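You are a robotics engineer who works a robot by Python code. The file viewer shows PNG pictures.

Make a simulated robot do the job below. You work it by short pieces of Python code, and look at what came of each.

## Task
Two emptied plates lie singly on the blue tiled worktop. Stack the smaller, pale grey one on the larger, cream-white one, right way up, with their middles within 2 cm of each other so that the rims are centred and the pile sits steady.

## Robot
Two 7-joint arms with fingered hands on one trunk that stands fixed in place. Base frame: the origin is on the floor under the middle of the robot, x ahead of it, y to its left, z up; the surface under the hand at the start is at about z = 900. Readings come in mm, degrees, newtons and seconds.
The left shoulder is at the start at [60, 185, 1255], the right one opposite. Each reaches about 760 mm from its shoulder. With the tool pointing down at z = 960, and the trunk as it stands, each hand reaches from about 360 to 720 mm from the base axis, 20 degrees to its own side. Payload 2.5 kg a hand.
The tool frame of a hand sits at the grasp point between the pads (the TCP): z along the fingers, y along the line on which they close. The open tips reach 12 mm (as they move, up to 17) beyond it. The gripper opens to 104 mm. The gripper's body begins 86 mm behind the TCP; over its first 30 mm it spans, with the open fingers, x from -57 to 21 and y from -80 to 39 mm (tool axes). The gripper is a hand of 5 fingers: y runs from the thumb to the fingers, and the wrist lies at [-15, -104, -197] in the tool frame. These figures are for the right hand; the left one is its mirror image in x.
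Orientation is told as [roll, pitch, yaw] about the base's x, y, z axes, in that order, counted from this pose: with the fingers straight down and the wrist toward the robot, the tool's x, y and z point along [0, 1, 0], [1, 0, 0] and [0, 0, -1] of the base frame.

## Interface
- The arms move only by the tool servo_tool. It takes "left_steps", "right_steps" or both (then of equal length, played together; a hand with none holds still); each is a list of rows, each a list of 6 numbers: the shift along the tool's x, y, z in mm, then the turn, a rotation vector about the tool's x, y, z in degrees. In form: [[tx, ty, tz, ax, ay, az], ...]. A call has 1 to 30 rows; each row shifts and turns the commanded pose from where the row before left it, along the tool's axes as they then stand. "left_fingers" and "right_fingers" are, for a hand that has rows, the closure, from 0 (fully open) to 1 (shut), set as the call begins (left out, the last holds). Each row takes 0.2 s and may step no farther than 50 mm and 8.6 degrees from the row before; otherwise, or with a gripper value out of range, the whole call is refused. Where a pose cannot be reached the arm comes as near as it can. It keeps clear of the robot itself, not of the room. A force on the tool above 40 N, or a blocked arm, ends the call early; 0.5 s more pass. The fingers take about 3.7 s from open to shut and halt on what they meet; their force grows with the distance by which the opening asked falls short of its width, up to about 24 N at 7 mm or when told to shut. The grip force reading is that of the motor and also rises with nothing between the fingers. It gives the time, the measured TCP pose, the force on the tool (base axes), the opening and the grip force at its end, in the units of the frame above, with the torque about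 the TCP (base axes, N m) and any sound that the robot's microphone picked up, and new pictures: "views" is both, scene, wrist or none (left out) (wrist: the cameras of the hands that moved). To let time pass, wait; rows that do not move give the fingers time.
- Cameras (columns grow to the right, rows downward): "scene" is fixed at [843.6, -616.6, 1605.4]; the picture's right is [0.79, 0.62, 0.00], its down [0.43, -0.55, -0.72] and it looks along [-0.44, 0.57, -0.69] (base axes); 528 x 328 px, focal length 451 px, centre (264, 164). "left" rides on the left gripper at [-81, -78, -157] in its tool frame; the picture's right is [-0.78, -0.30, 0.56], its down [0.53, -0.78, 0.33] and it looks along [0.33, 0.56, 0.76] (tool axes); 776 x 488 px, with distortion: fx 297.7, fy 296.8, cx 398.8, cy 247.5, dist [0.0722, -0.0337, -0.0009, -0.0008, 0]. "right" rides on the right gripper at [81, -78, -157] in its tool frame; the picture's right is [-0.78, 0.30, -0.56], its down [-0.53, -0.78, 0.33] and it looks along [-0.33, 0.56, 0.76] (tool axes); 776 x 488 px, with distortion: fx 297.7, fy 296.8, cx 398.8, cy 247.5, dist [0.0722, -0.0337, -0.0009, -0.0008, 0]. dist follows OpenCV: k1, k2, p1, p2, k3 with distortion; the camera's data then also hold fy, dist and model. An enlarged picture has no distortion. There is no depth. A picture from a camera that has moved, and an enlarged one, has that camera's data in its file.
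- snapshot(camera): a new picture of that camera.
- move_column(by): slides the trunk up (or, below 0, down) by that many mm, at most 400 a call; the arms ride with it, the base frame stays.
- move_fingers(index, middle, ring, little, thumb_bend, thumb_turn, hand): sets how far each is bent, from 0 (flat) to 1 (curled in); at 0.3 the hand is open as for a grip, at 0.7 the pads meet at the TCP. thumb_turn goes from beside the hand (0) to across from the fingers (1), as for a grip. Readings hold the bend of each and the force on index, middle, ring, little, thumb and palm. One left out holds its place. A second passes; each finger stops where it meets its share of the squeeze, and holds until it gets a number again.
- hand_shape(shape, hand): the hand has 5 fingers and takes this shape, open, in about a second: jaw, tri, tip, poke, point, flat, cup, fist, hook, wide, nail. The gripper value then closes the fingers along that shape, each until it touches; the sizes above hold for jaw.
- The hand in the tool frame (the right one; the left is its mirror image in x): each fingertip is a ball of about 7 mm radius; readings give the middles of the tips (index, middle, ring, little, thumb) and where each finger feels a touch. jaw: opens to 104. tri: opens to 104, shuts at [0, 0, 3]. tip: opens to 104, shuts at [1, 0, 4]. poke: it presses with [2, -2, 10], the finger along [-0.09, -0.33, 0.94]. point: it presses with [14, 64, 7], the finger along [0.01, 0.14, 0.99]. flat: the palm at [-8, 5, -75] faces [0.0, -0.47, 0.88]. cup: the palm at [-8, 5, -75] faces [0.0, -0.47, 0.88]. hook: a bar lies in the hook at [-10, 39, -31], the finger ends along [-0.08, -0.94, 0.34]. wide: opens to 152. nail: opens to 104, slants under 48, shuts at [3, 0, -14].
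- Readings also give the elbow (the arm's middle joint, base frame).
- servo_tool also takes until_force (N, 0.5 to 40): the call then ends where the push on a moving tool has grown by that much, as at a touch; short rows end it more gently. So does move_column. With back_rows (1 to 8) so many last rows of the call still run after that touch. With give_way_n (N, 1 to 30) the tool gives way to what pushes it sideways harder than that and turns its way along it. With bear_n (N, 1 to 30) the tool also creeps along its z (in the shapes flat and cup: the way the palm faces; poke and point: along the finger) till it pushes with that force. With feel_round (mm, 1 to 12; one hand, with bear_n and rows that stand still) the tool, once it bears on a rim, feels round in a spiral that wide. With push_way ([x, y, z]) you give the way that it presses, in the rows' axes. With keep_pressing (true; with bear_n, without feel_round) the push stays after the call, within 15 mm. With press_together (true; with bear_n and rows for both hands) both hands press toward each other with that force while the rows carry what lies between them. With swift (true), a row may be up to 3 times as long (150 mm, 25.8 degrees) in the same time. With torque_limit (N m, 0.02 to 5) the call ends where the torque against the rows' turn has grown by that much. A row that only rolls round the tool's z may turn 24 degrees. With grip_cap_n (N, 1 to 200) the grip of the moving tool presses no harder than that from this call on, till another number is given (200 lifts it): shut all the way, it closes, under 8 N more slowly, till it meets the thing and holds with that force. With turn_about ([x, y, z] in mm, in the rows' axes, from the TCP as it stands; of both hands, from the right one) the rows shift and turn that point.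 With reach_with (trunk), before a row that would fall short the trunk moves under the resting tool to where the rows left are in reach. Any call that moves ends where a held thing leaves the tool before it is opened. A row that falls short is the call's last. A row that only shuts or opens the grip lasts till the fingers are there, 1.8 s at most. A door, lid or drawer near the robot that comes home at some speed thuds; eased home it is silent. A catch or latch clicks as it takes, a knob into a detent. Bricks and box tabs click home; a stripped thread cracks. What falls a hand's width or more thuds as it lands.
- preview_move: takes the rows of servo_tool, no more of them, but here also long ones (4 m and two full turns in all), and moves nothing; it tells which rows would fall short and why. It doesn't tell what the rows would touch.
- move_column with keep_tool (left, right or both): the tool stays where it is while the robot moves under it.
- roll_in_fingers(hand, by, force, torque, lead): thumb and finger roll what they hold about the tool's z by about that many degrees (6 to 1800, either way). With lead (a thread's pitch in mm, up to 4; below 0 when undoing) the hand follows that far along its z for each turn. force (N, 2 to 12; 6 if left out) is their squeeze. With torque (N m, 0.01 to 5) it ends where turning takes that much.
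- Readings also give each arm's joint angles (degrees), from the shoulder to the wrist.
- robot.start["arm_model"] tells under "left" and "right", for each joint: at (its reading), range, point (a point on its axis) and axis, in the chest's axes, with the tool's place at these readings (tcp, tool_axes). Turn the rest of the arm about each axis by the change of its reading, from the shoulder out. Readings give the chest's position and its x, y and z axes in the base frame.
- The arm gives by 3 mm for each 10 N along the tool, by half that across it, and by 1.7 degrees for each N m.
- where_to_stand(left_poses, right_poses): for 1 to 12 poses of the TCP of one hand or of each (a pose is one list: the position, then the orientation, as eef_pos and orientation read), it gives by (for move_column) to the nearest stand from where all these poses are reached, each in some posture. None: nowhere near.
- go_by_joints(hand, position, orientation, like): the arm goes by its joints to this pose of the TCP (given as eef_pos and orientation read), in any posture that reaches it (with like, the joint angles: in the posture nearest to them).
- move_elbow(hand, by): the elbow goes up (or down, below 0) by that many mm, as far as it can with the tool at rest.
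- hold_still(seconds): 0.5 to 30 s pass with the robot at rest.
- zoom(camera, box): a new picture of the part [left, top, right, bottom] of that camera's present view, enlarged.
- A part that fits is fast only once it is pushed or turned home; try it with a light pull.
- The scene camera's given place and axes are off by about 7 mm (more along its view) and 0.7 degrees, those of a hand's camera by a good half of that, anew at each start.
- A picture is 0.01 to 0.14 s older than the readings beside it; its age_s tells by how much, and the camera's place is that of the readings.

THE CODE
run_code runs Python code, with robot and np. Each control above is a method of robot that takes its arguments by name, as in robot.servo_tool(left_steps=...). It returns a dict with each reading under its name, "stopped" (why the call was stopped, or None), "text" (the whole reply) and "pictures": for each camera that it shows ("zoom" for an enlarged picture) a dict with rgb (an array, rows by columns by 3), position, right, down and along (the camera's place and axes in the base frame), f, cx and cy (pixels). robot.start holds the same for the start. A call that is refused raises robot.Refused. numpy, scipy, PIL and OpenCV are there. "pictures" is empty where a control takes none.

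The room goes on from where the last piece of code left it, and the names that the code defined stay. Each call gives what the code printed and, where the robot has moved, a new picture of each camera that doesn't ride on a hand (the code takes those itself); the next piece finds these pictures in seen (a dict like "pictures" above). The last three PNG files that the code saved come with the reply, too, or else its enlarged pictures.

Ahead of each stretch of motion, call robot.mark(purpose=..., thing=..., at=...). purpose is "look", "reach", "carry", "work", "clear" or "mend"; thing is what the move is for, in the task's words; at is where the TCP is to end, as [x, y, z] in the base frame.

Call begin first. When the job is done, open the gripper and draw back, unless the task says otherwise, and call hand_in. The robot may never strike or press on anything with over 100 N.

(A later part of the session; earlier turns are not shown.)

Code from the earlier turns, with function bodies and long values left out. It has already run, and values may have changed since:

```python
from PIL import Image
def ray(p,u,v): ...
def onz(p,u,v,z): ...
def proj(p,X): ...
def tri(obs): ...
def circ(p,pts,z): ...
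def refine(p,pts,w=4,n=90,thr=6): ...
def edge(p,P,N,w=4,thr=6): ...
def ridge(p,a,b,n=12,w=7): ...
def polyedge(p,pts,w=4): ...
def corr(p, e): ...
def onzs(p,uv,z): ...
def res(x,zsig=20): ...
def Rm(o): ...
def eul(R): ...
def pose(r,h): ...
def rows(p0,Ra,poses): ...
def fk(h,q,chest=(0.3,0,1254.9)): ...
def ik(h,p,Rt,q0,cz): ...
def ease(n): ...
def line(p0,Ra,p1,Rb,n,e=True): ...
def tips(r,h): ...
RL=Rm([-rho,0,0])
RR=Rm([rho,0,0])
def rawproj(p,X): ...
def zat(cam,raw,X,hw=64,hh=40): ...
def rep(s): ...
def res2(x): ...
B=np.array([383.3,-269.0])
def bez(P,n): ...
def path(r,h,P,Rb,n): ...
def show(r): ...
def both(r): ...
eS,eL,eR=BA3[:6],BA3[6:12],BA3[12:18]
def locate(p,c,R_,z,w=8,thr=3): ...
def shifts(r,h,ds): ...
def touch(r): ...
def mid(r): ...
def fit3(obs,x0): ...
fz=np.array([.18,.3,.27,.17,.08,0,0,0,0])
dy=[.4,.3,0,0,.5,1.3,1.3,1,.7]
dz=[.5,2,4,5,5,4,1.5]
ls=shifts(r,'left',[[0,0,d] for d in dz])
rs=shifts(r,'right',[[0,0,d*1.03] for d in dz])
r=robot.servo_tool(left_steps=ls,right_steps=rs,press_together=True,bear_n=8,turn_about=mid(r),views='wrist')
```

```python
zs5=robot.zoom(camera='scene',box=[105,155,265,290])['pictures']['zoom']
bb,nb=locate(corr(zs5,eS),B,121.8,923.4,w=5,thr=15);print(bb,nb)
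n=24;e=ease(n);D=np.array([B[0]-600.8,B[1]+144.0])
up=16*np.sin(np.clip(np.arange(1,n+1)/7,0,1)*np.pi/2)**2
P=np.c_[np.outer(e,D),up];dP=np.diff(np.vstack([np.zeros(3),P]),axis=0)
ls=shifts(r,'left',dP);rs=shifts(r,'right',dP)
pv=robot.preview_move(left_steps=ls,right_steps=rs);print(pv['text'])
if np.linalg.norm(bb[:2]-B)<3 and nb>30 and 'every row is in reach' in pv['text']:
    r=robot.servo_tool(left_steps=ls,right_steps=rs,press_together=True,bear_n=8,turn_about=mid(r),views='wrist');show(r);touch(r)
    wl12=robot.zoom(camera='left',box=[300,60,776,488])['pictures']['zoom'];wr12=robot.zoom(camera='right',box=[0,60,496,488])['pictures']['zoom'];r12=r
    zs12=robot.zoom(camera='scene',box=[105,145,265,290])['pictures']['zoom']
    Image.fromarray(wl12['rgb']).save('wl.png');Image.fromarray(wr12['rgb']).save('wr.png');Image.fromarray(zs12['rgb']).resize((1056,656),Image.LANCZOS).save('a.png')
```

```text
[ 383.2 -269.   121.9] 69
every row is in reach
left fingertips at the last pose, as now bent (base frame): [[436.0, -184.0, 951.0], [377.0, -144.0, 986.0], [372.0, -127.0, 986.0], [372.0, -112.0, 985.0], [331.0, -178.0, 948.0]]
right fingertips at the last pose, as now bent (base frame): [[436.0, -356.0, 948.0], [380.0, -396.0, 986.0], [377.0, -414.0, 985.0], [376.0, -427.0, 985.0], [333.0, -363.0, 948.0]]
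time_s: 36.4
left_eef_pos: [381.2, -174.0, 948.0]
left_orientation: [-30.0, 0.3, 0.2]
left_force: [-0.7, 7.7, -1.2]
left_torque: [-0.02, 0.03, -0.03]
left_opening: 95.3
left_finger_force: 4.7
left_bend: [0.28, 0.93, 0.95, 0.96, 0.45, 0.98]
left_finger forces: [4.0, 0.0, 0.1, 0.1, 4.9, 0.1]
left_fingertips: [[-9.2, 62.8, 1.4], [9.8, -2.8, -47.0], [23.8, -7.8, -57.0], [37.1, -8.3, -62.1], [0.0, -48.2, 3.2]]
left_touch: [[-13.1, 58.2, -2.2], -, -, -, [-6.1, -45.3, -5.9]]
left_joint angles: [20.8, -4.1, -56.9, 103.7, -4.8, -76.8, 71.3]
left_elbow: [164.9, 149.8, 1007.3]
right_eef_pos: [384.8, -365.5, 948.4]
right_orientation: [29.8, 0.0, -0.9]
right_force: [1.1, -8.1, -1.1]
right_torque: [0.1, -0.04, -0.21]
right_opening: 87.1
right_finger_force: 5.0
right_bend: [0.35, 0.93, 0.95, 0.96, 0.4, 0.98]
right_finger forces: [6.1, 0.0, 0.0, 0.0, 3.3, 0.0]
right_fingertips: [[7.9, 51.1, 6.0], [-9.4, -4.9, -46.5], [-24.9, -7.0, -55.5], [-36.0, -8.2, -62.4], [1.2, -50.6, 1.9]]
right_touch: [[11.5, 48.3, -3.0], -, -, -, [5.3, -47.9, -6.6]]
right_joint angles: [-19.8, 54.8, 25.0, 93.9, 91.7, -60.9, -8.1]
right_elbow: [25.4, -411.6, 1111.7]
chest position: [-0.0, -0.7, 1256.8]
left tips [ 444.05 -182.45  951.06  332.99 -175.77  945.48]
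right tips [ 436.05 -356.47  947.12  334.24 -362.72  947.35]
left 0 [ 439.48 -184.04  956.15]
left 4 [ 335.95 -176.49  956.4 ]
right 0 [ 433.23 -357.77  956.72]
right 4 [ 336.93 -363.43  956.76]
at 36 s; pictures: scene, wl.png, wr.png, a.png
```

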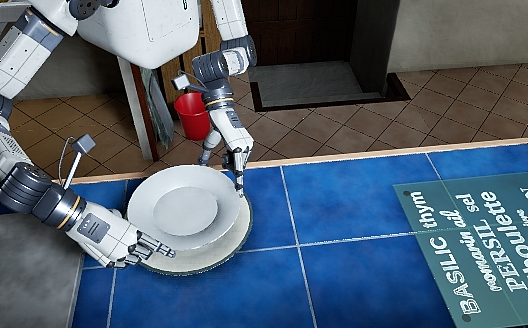

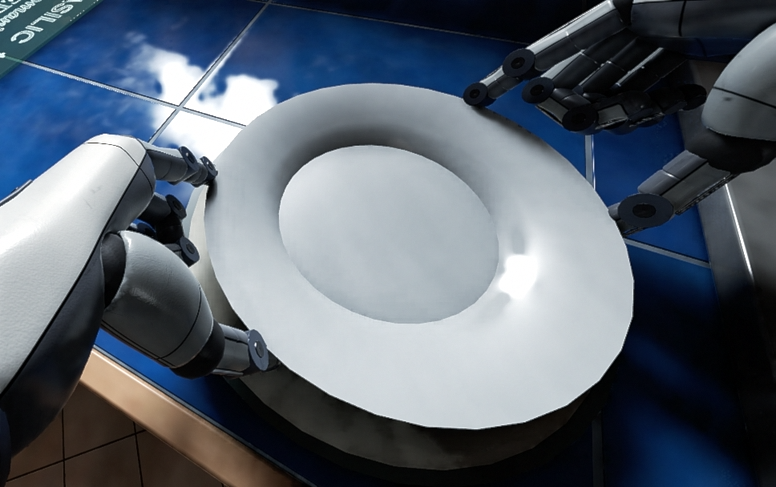

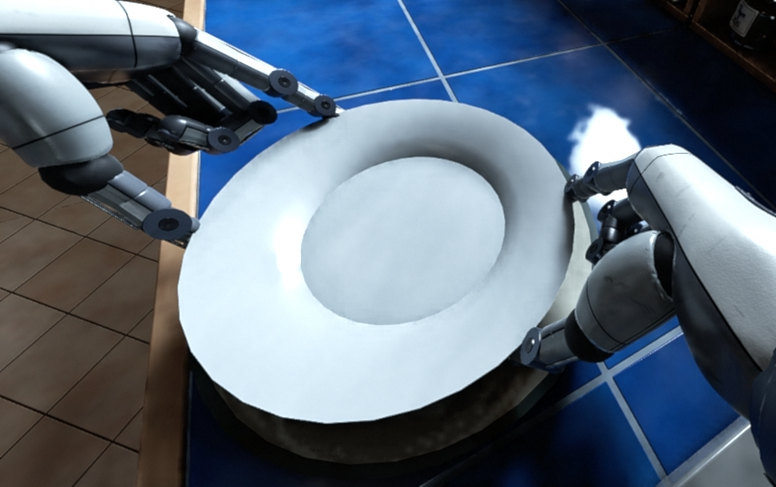

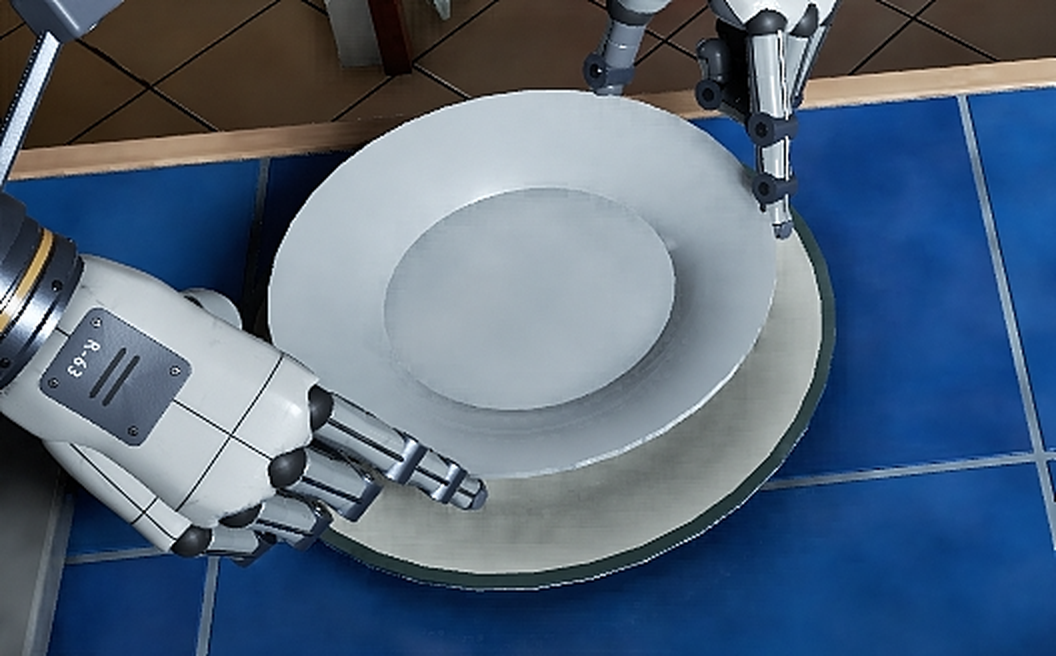

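```python
robot.mark(purpose='carry',thing='smaller, pale grey plate',at=[385,-365,925])
dz=[2,4,5,4,2.5,1.5,1.2,1,1,1,.8]
ls=shifts(r,'left',[[0,0,-d] for d in dz]);rs=shifts(r,'right',[[0,0,-d] for d in dz])
r=robot.servo_tool(left_steps=ls,right_steps=rs,press_together=True,bear_n=7,turn_about=mid(r),until_force=3,views='wrist');show(r);touch(r)
def look():
    a=robot.zoom(camera='left',box=[300,60,776,488])['pictures']['zoom'];b=robot.zoom(camera='right',box=[0,60,496,488])['pictures']['zoom']
    c=robot.zoom(camera='scene',box=[105,145,265,290])['pictures']['zoom']
    Image.fromarray(a['rgb']).save('wl.png');Image.fromarray(b['rgb']).save('wr.png');Image.fromarray(c['rgb']).resize((1056,656),Image.LANCZOS).save('a.png');return a,b,c
V13=look();r13=r
```

```text
time_s: 38.7
left_eef_pos: [381.0, -173.1, 929.3]
left_orientation: [-30.1, 0.3, 0.1]
left_force: [-1.3, 3.4, -1.1]
left_torque: [-0.01, 0.09, -0.02]
left_opening: 94.8
left_finger_force: 2.6
left_bend: [0.28, 0.93, 0.95, 0.96, 0.45, 0.97]
left_finger forces: [2.1, 0.0, 0.0, 0.0, 4.2, 0.0]
left_fingertips: [[-10.2, 62.0, 1.3], [9.8, -2.8, -47.0], [23.8, -7.8, -57.0], [37.1, -8.3, -62.1], [-2.2, -47.3, 2.7]]
left_touch: [[-14.5, 58.7, -2.0], -, -, -, [-5.9, -45.7, -3.8]]
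left_joint angles: [19.3, -2.8, -57.2, 101.6, -5.4, -72.7, 71.7]
left_elbow: [158.6, 154.5, 1004.1]
right_eef_pos: [385.1, -368.3, 927.6]
right_orientation: [29.8, 0.0, -1.1]
right_force: [1.0, -4.1, -2.2]
right_torque: [0.03, -0.06, -0.08]
right_opening: 86.9
right_finger_force: 3.3
right_bend: [0.35, 0.93, 0.95, 0.96, 0.4, 0.98]
right_finger forces: [4.1, 0.1, 0.0, 0.0, 2.4, 0.1]
right_fingertips: [[7.9, 51.1, 6.0], [-9.4, -4.9, -46.5], [-24.9, -7.0, -55.5], [-36.0, -8.2, -62.4], [2.2, -51.3, 2.3]]
right_touch: [[13.4, 47.8, -1.7], -, -, -, [7.0, -48.3, -6.4]]
right_joint angles: [-18.7, 53.0, 22.5, 91.3, 91.2, -59.4, -11.0]
right_elbow: [28.0, -406.2, 1103.8]
chest position: [-0.1, -0.6, 1256.7]
stopped in row 10 (left hand): the force on the tool changed by as much as was asked; the commanded pose now lies on the row's line, as far along as the tool got
left tips [ 443.04 -182.47  932.97  333.7  -176.44  928.32]
right tips [ 436.38 -359.45  926.32  333.87 -364.26  926.7 ]
left 0 [ 439.77 -184.54  937.99]
left 4 [ 335.34 -176.38  935.79]
right 0 [ 433.1  -358.44  935.73]
right 4 [ 336.86 -364.48  936.63]
at 39 s; pictures: scene, wl.png, wr.png, a.png
```

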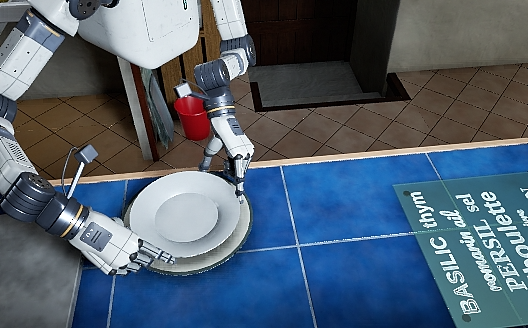

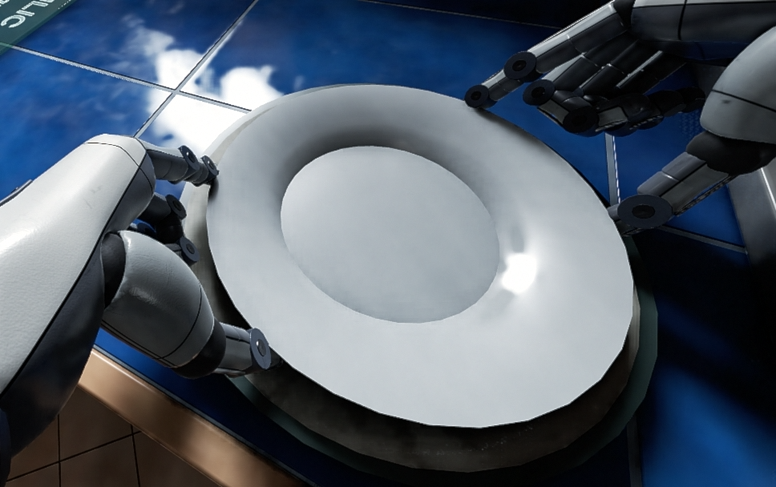

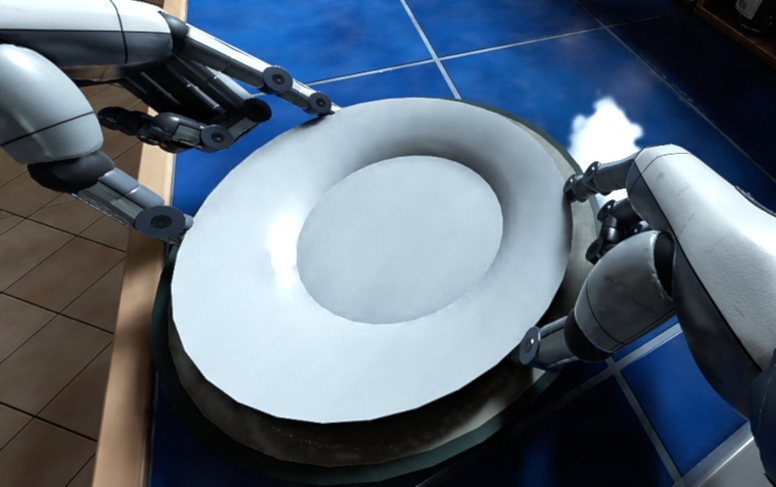

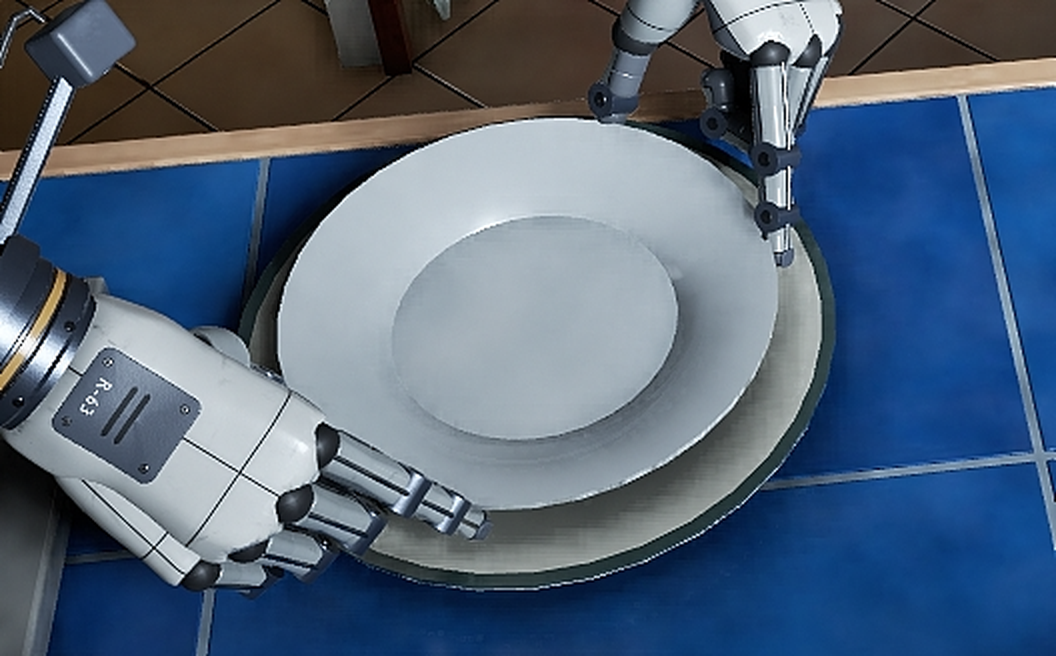

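```python
robot.mark(purpose='clear',thing='smaller, pale grey plate',at=[385,-384,931])
dy=[.8,.8,.8,.8,.8,.8,.8,.8,1,1,1.2,1.5,1.7,1.8,1.4]
zl_=[-.6,-.6,-.5,0,0,0,0,.1,.2,.2,.3,.5,.6,.7,.6];zr_=[0,0,0,0,.1,.1,.1,.1,.2,.2,.3,.5,.6,.7,.6]
ls=shifts(r,'left',[[0,a,b] for a,b in zip(dy,zl_)]);rs=shifts(r,'right',[[0,-a,b] for a,b in zip(dy,zr_)])
r=robot.servo_tool(left_steps=ls,right_steps=rs,views='wrist');show(r);touch(r)
V14=look();r14=r
```

```text
time_s: 40.1
left_eef_pos: [380.2, -170.7, 929.3]
left_orientation: [-30.2, 0.2, 0.1]
left_force: [-0.3, 0.5, 0.1]
left_torque: [-0.02, -0.04, -0.02]
left_opening: 93.8
left_finger_force: 1.9
left_bend: [0.26, 0.93, 0.95, 0.96, 0.49, 0.97]
left_finger forces: [0.3, 0.0, 0.0, 0.0, 3.3, 0.0]
left_fingertips: [[-13.7, 63.5, 1.8], [9.8, -2.8, -47.0], [23.8, -7.8, -57.0], [37.1, -8.3, -62.1], [-4.1, -45.5, 3.1]]
left_touch: [[-11.3, 62.3, 6.4], -, -, -, [-6.0, -45.0, 4.3]]
left_joint angles: [21.8, -0.4, -59.9, 102.1, -3.7, -72.6, 75.3]
left_elbow: [171.2, 166.1, 1009.4]
right_eef_pos: [384.8, -371.8, 927.9]
right_orientation: [29.7, -0.1, -0.9]
right_force: [-0.2, -1.1, -0.5]
right_torque: [0.01, 0.01, -0.1]
right_opening: 86.5
right_finger_force: 1.8
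right_bend: [0.35, 0.93, 0.95, 0.96, 0.4, 0.97]
right_finger forces: [2.5, 0.1, 0.1, 0.1, 0.6, 0.0]
right_fingertips: [[7.0, 54.4, 4.0], [-9.4, -4.9, -46.5], [-24.9, -7.0, -55.5], [-36.0, -8.2, -62.4], [3.5, -47.6, 3.0]]
right_touch: [[10.1, 49.6, 6.3], -, -, -, [8.2, -45.6, -0.3]]
right_joint angles: [-18.0, 53.2, 22.4, 90.0, 91.8, -59.9, -12.3]
right_elbow: [27.7, -407.3, 1101.1]
chest position: [-0.0, -0.7, 1257.0]
stopped in row 6 (right hand): the held thing left the tool; the commanded pose is now the measured one
left tips [ 443.74 -183.34  934.41  334.71 -175.88  928.84]
right tips [ 439.32 -364.59  927.99  337.28 -366.53  926.95]
left 0 [ 442.52 -183.58  929.24]
left 4 [ 335.21 -178.13  928.76]
right 0 [ 434.58 -360.69  927.52]
right 4 [ 339.31 -364.11  932.14]
at 40 s; pictures: scene, wl.png, wr.png, a.png
```

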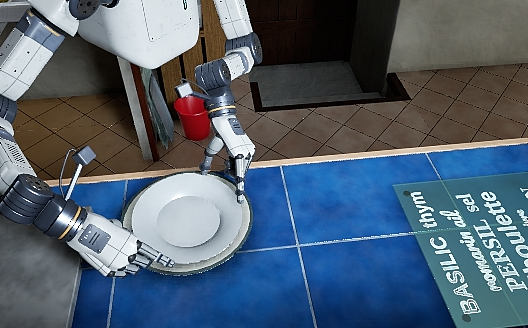

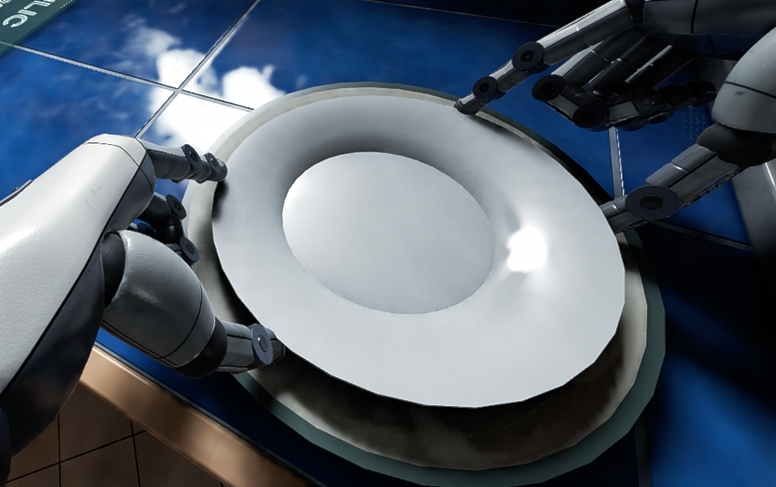

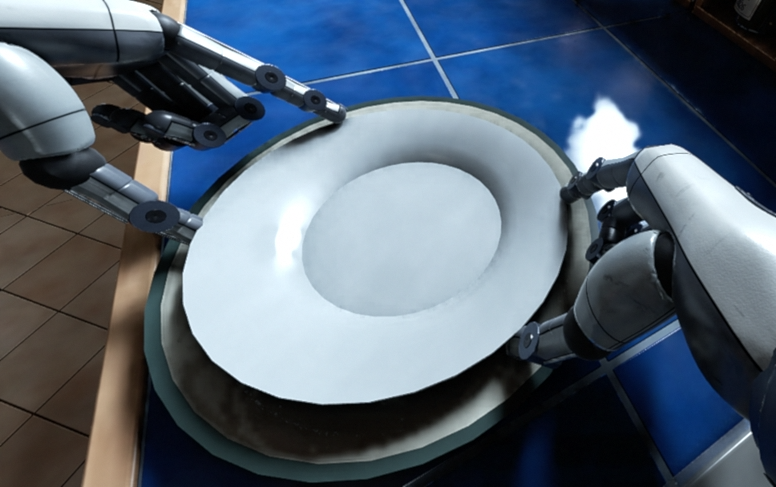

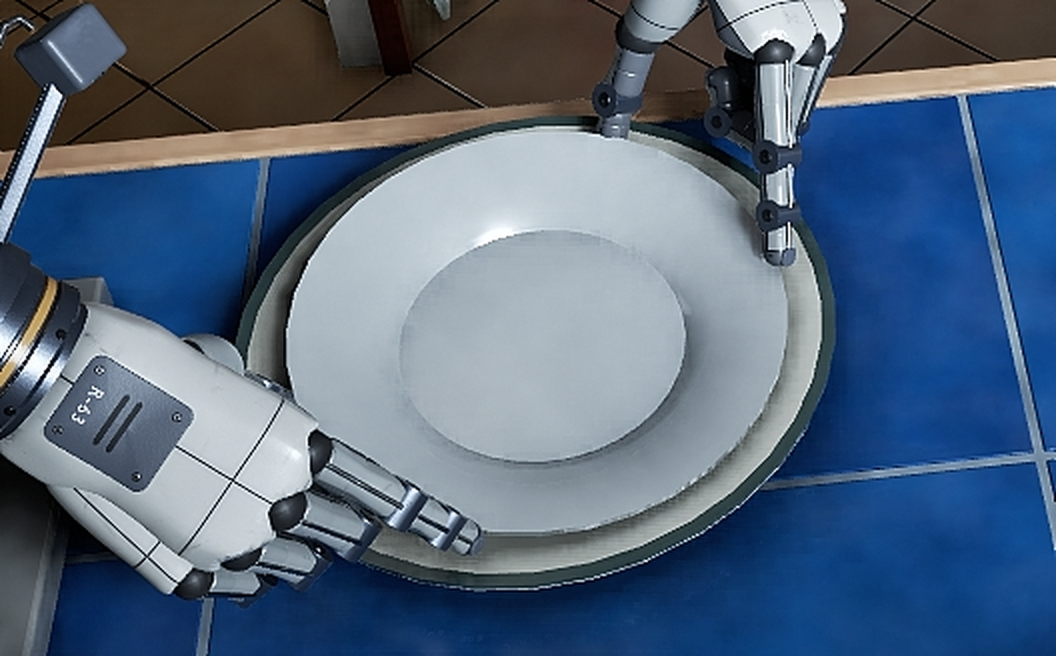

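```python
robot.mark(purpose='clear',thing='smaller, pale grey plate',at=[365,-450,1060])
dy=[1.5,3,5,8,11];dz=[.4,1,2,4,9]
ls=shifts(r,'left',[[0,a,b] for a,b in zip(dy,dz)]);rs=shifts(r,'right',[[0,-a,b] for a,b in zip(dy,dz)])
r=robot.servo_tool(left_steps=ls,right_steps=rs);print(r['stopped'],r['left_finger forces'],r['right_finger forces'])
if not r['stopped'] and max(r['left_finger forces']+r['right_finger forces'])<0.5:
    ls=line(*pose(r,'left'),[400,-50,1060],RL,7);rs=line(*pose(r,'right'),[365,-450,1060],RR,7)
    pv=robot.preview_move(left_steps=ls,right_steps=rs);print(pv['text'])
    if 'every row is in reach' in pv['text']:
        r=robot.servo_tool(left_steps=ls,right_steps=rs,left_fingers=0,right_fingers=0,views='wrist')
show(r);V15=look()
```

```text
stopped in row 3 (left hand): the held thing left the tool; the commanded pose is now the measured one [0.1, 0.0, 0.0, 0.0, 0.0, 0.1] [0.0, 0.1, 0.1, 0.1, 0.0, 0.0]
time_s: 41.0
left_eef_pos: [379.5, -164.1, 931.4]
left_orientation: [-30.2, 0.2, 0.1]
left_force: [-0.6, 0.0, 0.6]
left_torque: [0.02, -0.01, -0.03]
left_opening: 94.8
left_finger_force: 0.1
left_bend: [0.26, 0.93, 0.95, 0.96, 0.5, 0.96]
left_finger forces: [0.1, 0.0, 0.0, 0.0, 0.0, 0.1]
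left_fingertips: [[-16.3, 65.0, -0.9], [9.8, -2.8, -47.0], [23.8, -7.8, -57.0], [37.1, -8.3, -62.1], [-5.3, -43.8, 3.5]]
left_joint angles: [21.7, 0.6, -59.3, 103.8, -3.1, -73.3, 74.8]
left_elbow: [169.6, 172.2, 1009.9]
right_eef_pos: [384.6, -379.6, 931.1]
right_orientation: [29.8, 0.0, -1.0]
right_force: [-0.6, 0.8, -0.1]
right_torque: [0.0, -0.01, -0.01]
right_opening: 86.2
right_finger_force: 0.1
right_bend: [0.35, 0.93, 0.95, 0.96, 0.4, 0.97]
right_finger forces: [0.0, 0.1, 0.1, 0.1, 0.0, 0.0]
right_fingertips: [[3.1, 53.7, 3.4], [-9.4, -4.9, -46.5], [-24.9, -7.0, -55.5], [-36.0, -8.2, -62.4], [3.8, -48.3, 3.6]]
right_joint angles: [-17.7, 53.7, 23.1, 88.6, 92.8, -60.9, -13.4]
right_elbow: [31.5, -405.8, 1102.3]
chest position: [-0.2, -0.5, 1257.1]
stopped in row 3 (left hand): the held thing left the tool; the commanded pose is now the measured one
left tips [ 444.55 -177.62  940.15  335.71 -170.52  931.19]
right tips [ 438.37 -376.16  929.69  336.4  -373.67  929.86]
at 41 s; pictures: scene, wl.png, wr.png, a.png
```

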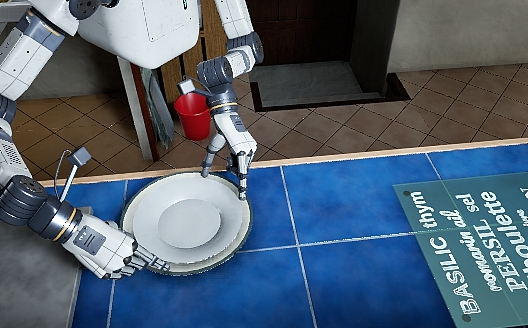

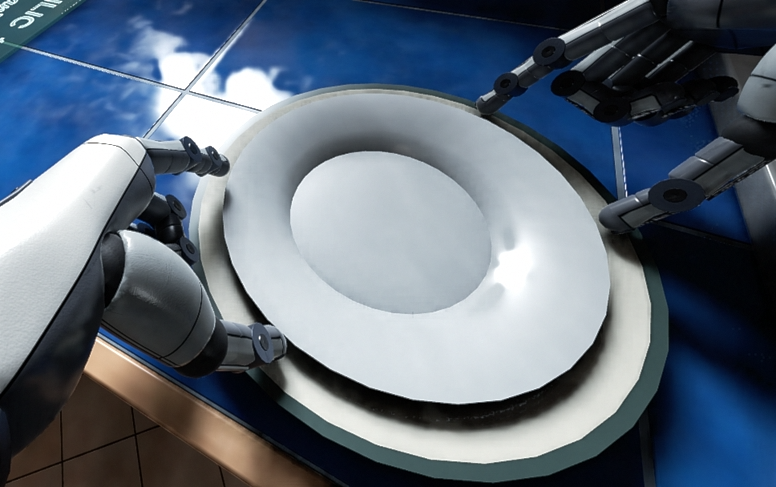

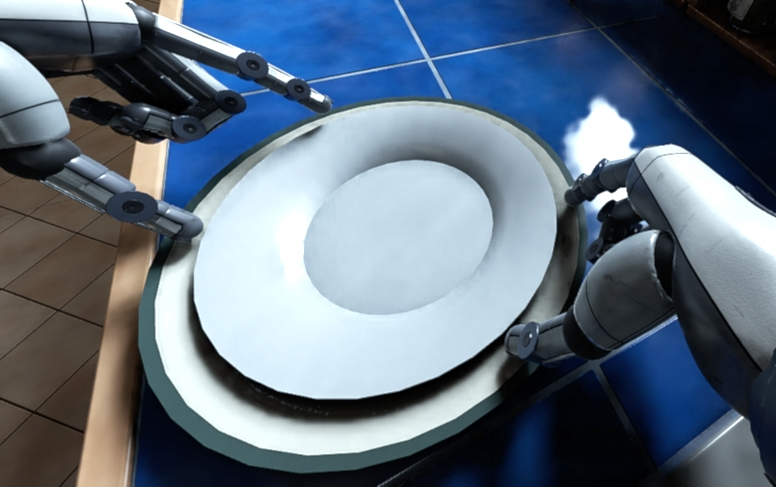

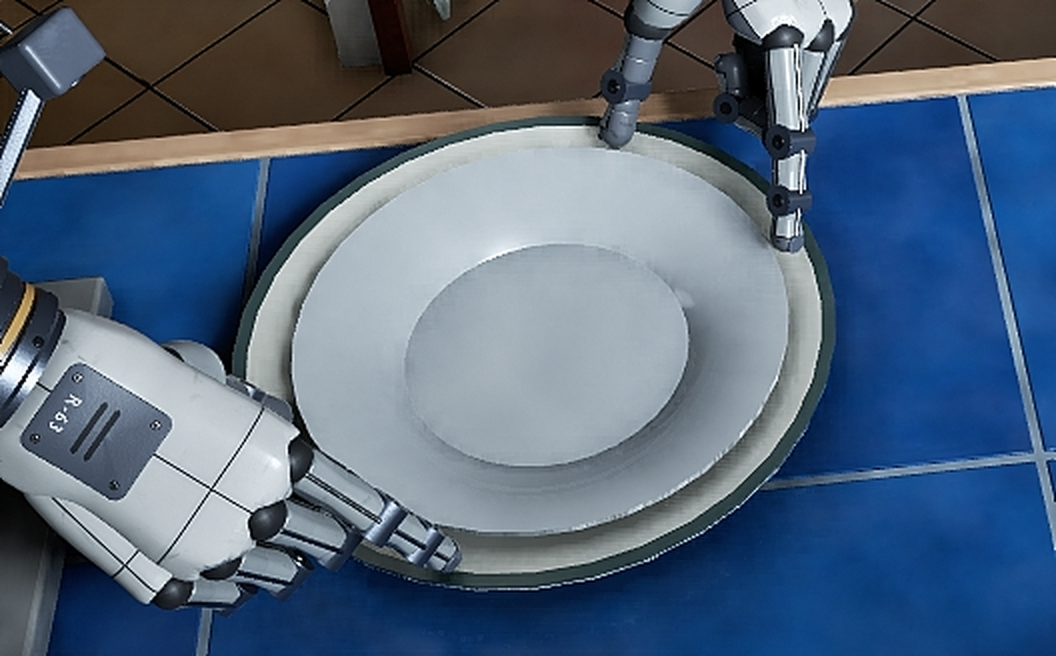

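```python
robot.mark(purpose='clear',thing='smaller, pale grey plate',at=[365,-450,1060])
ls=line(*pose(r,'left'),[400,-50,1060],RL,8);rs=line(*pose(r,'right'),[365,-450,1060],RR,8)
pv=robot.preview_move(left_steps=ls,right_steps=rs);print(pv['text'])
if 'every row is in reach' in pv['text']:
    r=robot.servo_tool(left_steps=ls,right_steps=rs,left_fingers=0,right_fingers=0,views='wrist');show(r)
a=robot.zoom(camera='left',box=[480,120,776,420])['pictures']['zoom'];b=robot.zoom(camera='right',box=[60,100,380,400])['pictures']['zoom']
c=robot.zoom(camera='scene',box=[105,155,265,290])['pictures']['zoom']
Image.fromarray(a['rgb']).save('wl.png');Image.fromarray(b['rgb']).save('wr.png');Image.fromarray(c['rgb']).resize((1056,656),Image.LANCZOS).save('a.png')
def epts(p,c,R_,z,w=5,thr=3):
    t=np.linspace(0,2*np.pi,90,endpoint=False);X=lambda rr:np.stack([c[0]+rr*np.cos(t),c[1]+rr*np.sin(t),z+0*t],1)
    P=proj(p,X(R_));N=proj(p,X(R_+1))-P;N/=np.linalg.norm(N,axis=1)[:,None];return edge(p,P,N,w,thr)
ob=[]
for p in (corr(a,eL),corr(b,eR),corr(c,eS)):
    bg=locate(p,B,121.8,923.4,w=4,thr=15);g=locate(p,[385,-270],104.8,928.5,w=7);i=locate(p,[385,-270],61,910.4,w=7,thr=2)
    print('cream',bg,'grey rim',g,'well',i)
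    ob+=[(p,epts(p,g[0][:2],g[0][2],928.5,3),104.8,0),(p,epts(p,i[0][:2],i[0][2],910.4,3,2),60.9,-18.1)]
print(fit3(ob,[385,-270,928,0,0]))
```

```text
every row is in reach
left fingertips at the last pose, as now bent (base frame): [[466.0, -63.0, 1068.0], [398.0, -18.0, 1096.0], [393.0, 0.0, 1097.0], [393.0, 14.0, 1095.0], [357.0, -55.0, 1060.0]]
right fingertips at the last pose, as now bent (base frame): [[419.0, -446.0, 1059.0], [361.0, -481.0, 1097.0], [358.0, -499.0, 1095.0], [357.0, -512.0, 1096.0], [317.0, -445.0, 1060.0]]
time_s: 43.0
left_eef_pos: [401.8, -48.0, 1060.0]
left_orientation: [-30.2, 0.3, 0.1]
left_force: [-0.1, 0.3, -0.3]
left_torque: [0.0, -0.02, -0.02]
left_opening: 100.8
left_finger_force: 0.0
left_bend: [0.3, 0.93, 0.95, 0.96, 0.17, 0.97]
left_finger forces: [0.1, 0.1, 0.1, 0.1, 0.1, 0.0]
left_fingertips: [[-0.2, 59.0, 2.0], [9.8, -2.8, -47.0], [23.8, -7.8, -57.0], [37.1, -8.3, -62.1], [-0.5, -60.3, 1.4]]
left_joint angles: [36.8, 17.0, -44.4, 127.9, 24.9, -93.9, 72.9]
left_elbow: [230.9, 249.3, 1056.3]
right_eef_pos: [364.8, -450.7, 1060.5]
right_orientation: [29.8, -0.3, 0.0]
right_force: [-0.8, -0.1, -0.3]
right_torque: [0.0, 0.0, -0.03]
right_opening: 98.8
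right_finger_force: 0.0
right_bend: [0.3, 0.93, 0.95, 0.96, 0.34, 0.98]
right_finger forces: [0.1, 0.0, 0.0, 0.0, 0.0, 0.1]
right_fingertips: [[-0.5, 58.2, 2.2], [-9.4, -4.9, -46.5], [-24.9, -7.0, -55.5], [-36.0, -8.2, -62.4], [-0.1, -58.9, 2.0]]
right_joint angles: [-20.1, 65.7, 43.4, 81.8, 102.0, -80.3, -12.7]
right_elbow: [39.3, -438.9, 1159.0]
chest position: [-0.0, -0.5, 1256.1]
left tips [ 460.79  -49.08 1058.06  341.5   -49.24 1059.36]
right tips [ 423.01 -450.04 1058.65  305.91 -449.79 1058.41]
cream (array([ 382.1, -269.1,  121.7]), 74) grey rim (array([ 386.3, -269.6,  104.8]), 71) well (array([ 386.5, -269.8,   61. ]), 85)
cream (array([ 383.7, -270.8,  122. ]), 78) grey rim (array([ 388. , -270.5,  105. ]), 72) well (array([ 388.3, -270.3,   61.1]), 86)
cream (array([ 383.2, -269. ,  121.8]), 90) grey rim (array([ 387.4, -268.7,  105.3]), 54) well (array([ 386.7, -268.6,   60.9]), 85)
(array([ 387.31, -269.61,  928.77]), array([ 0.34, -0.07]), np.float64(0.84))
at 43 s; pictures: scene, wl.png, wr.png, a.png
```

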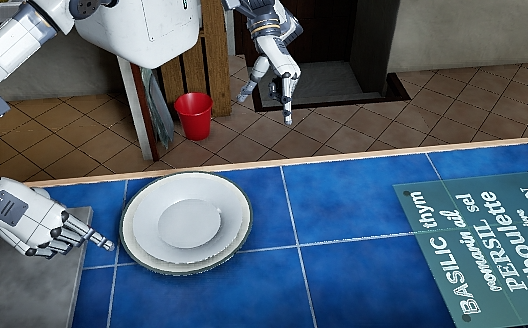

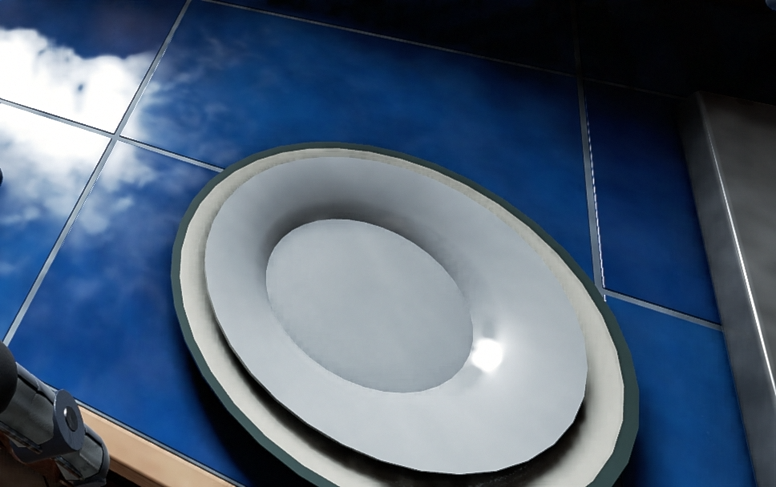

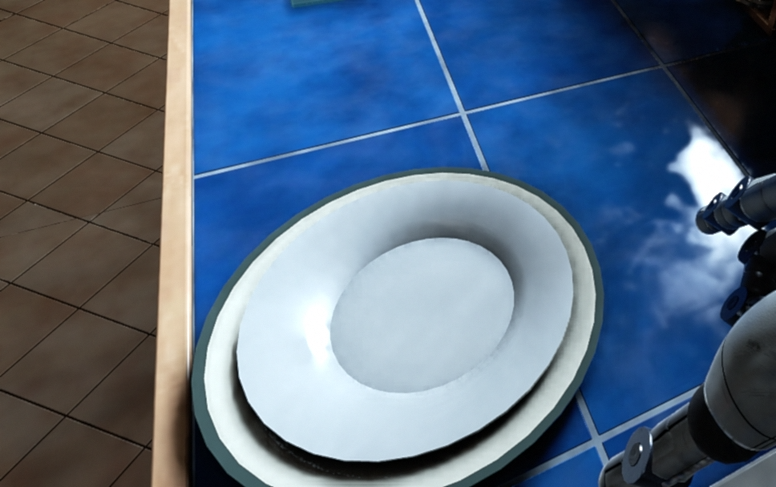

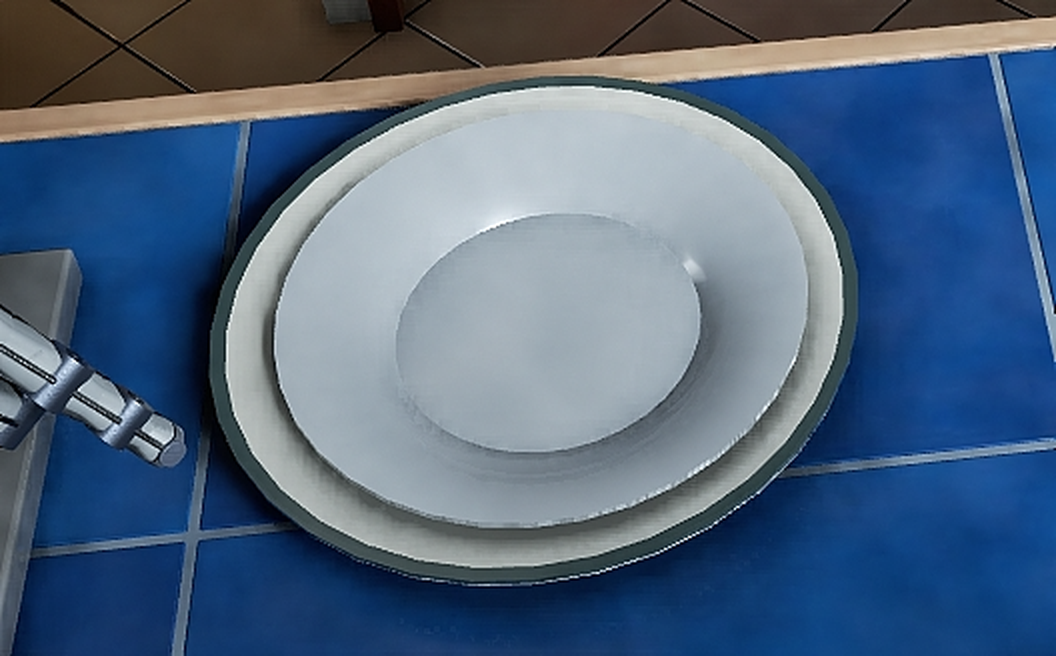

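Request:
hand_in()

```text
Handed in.
```

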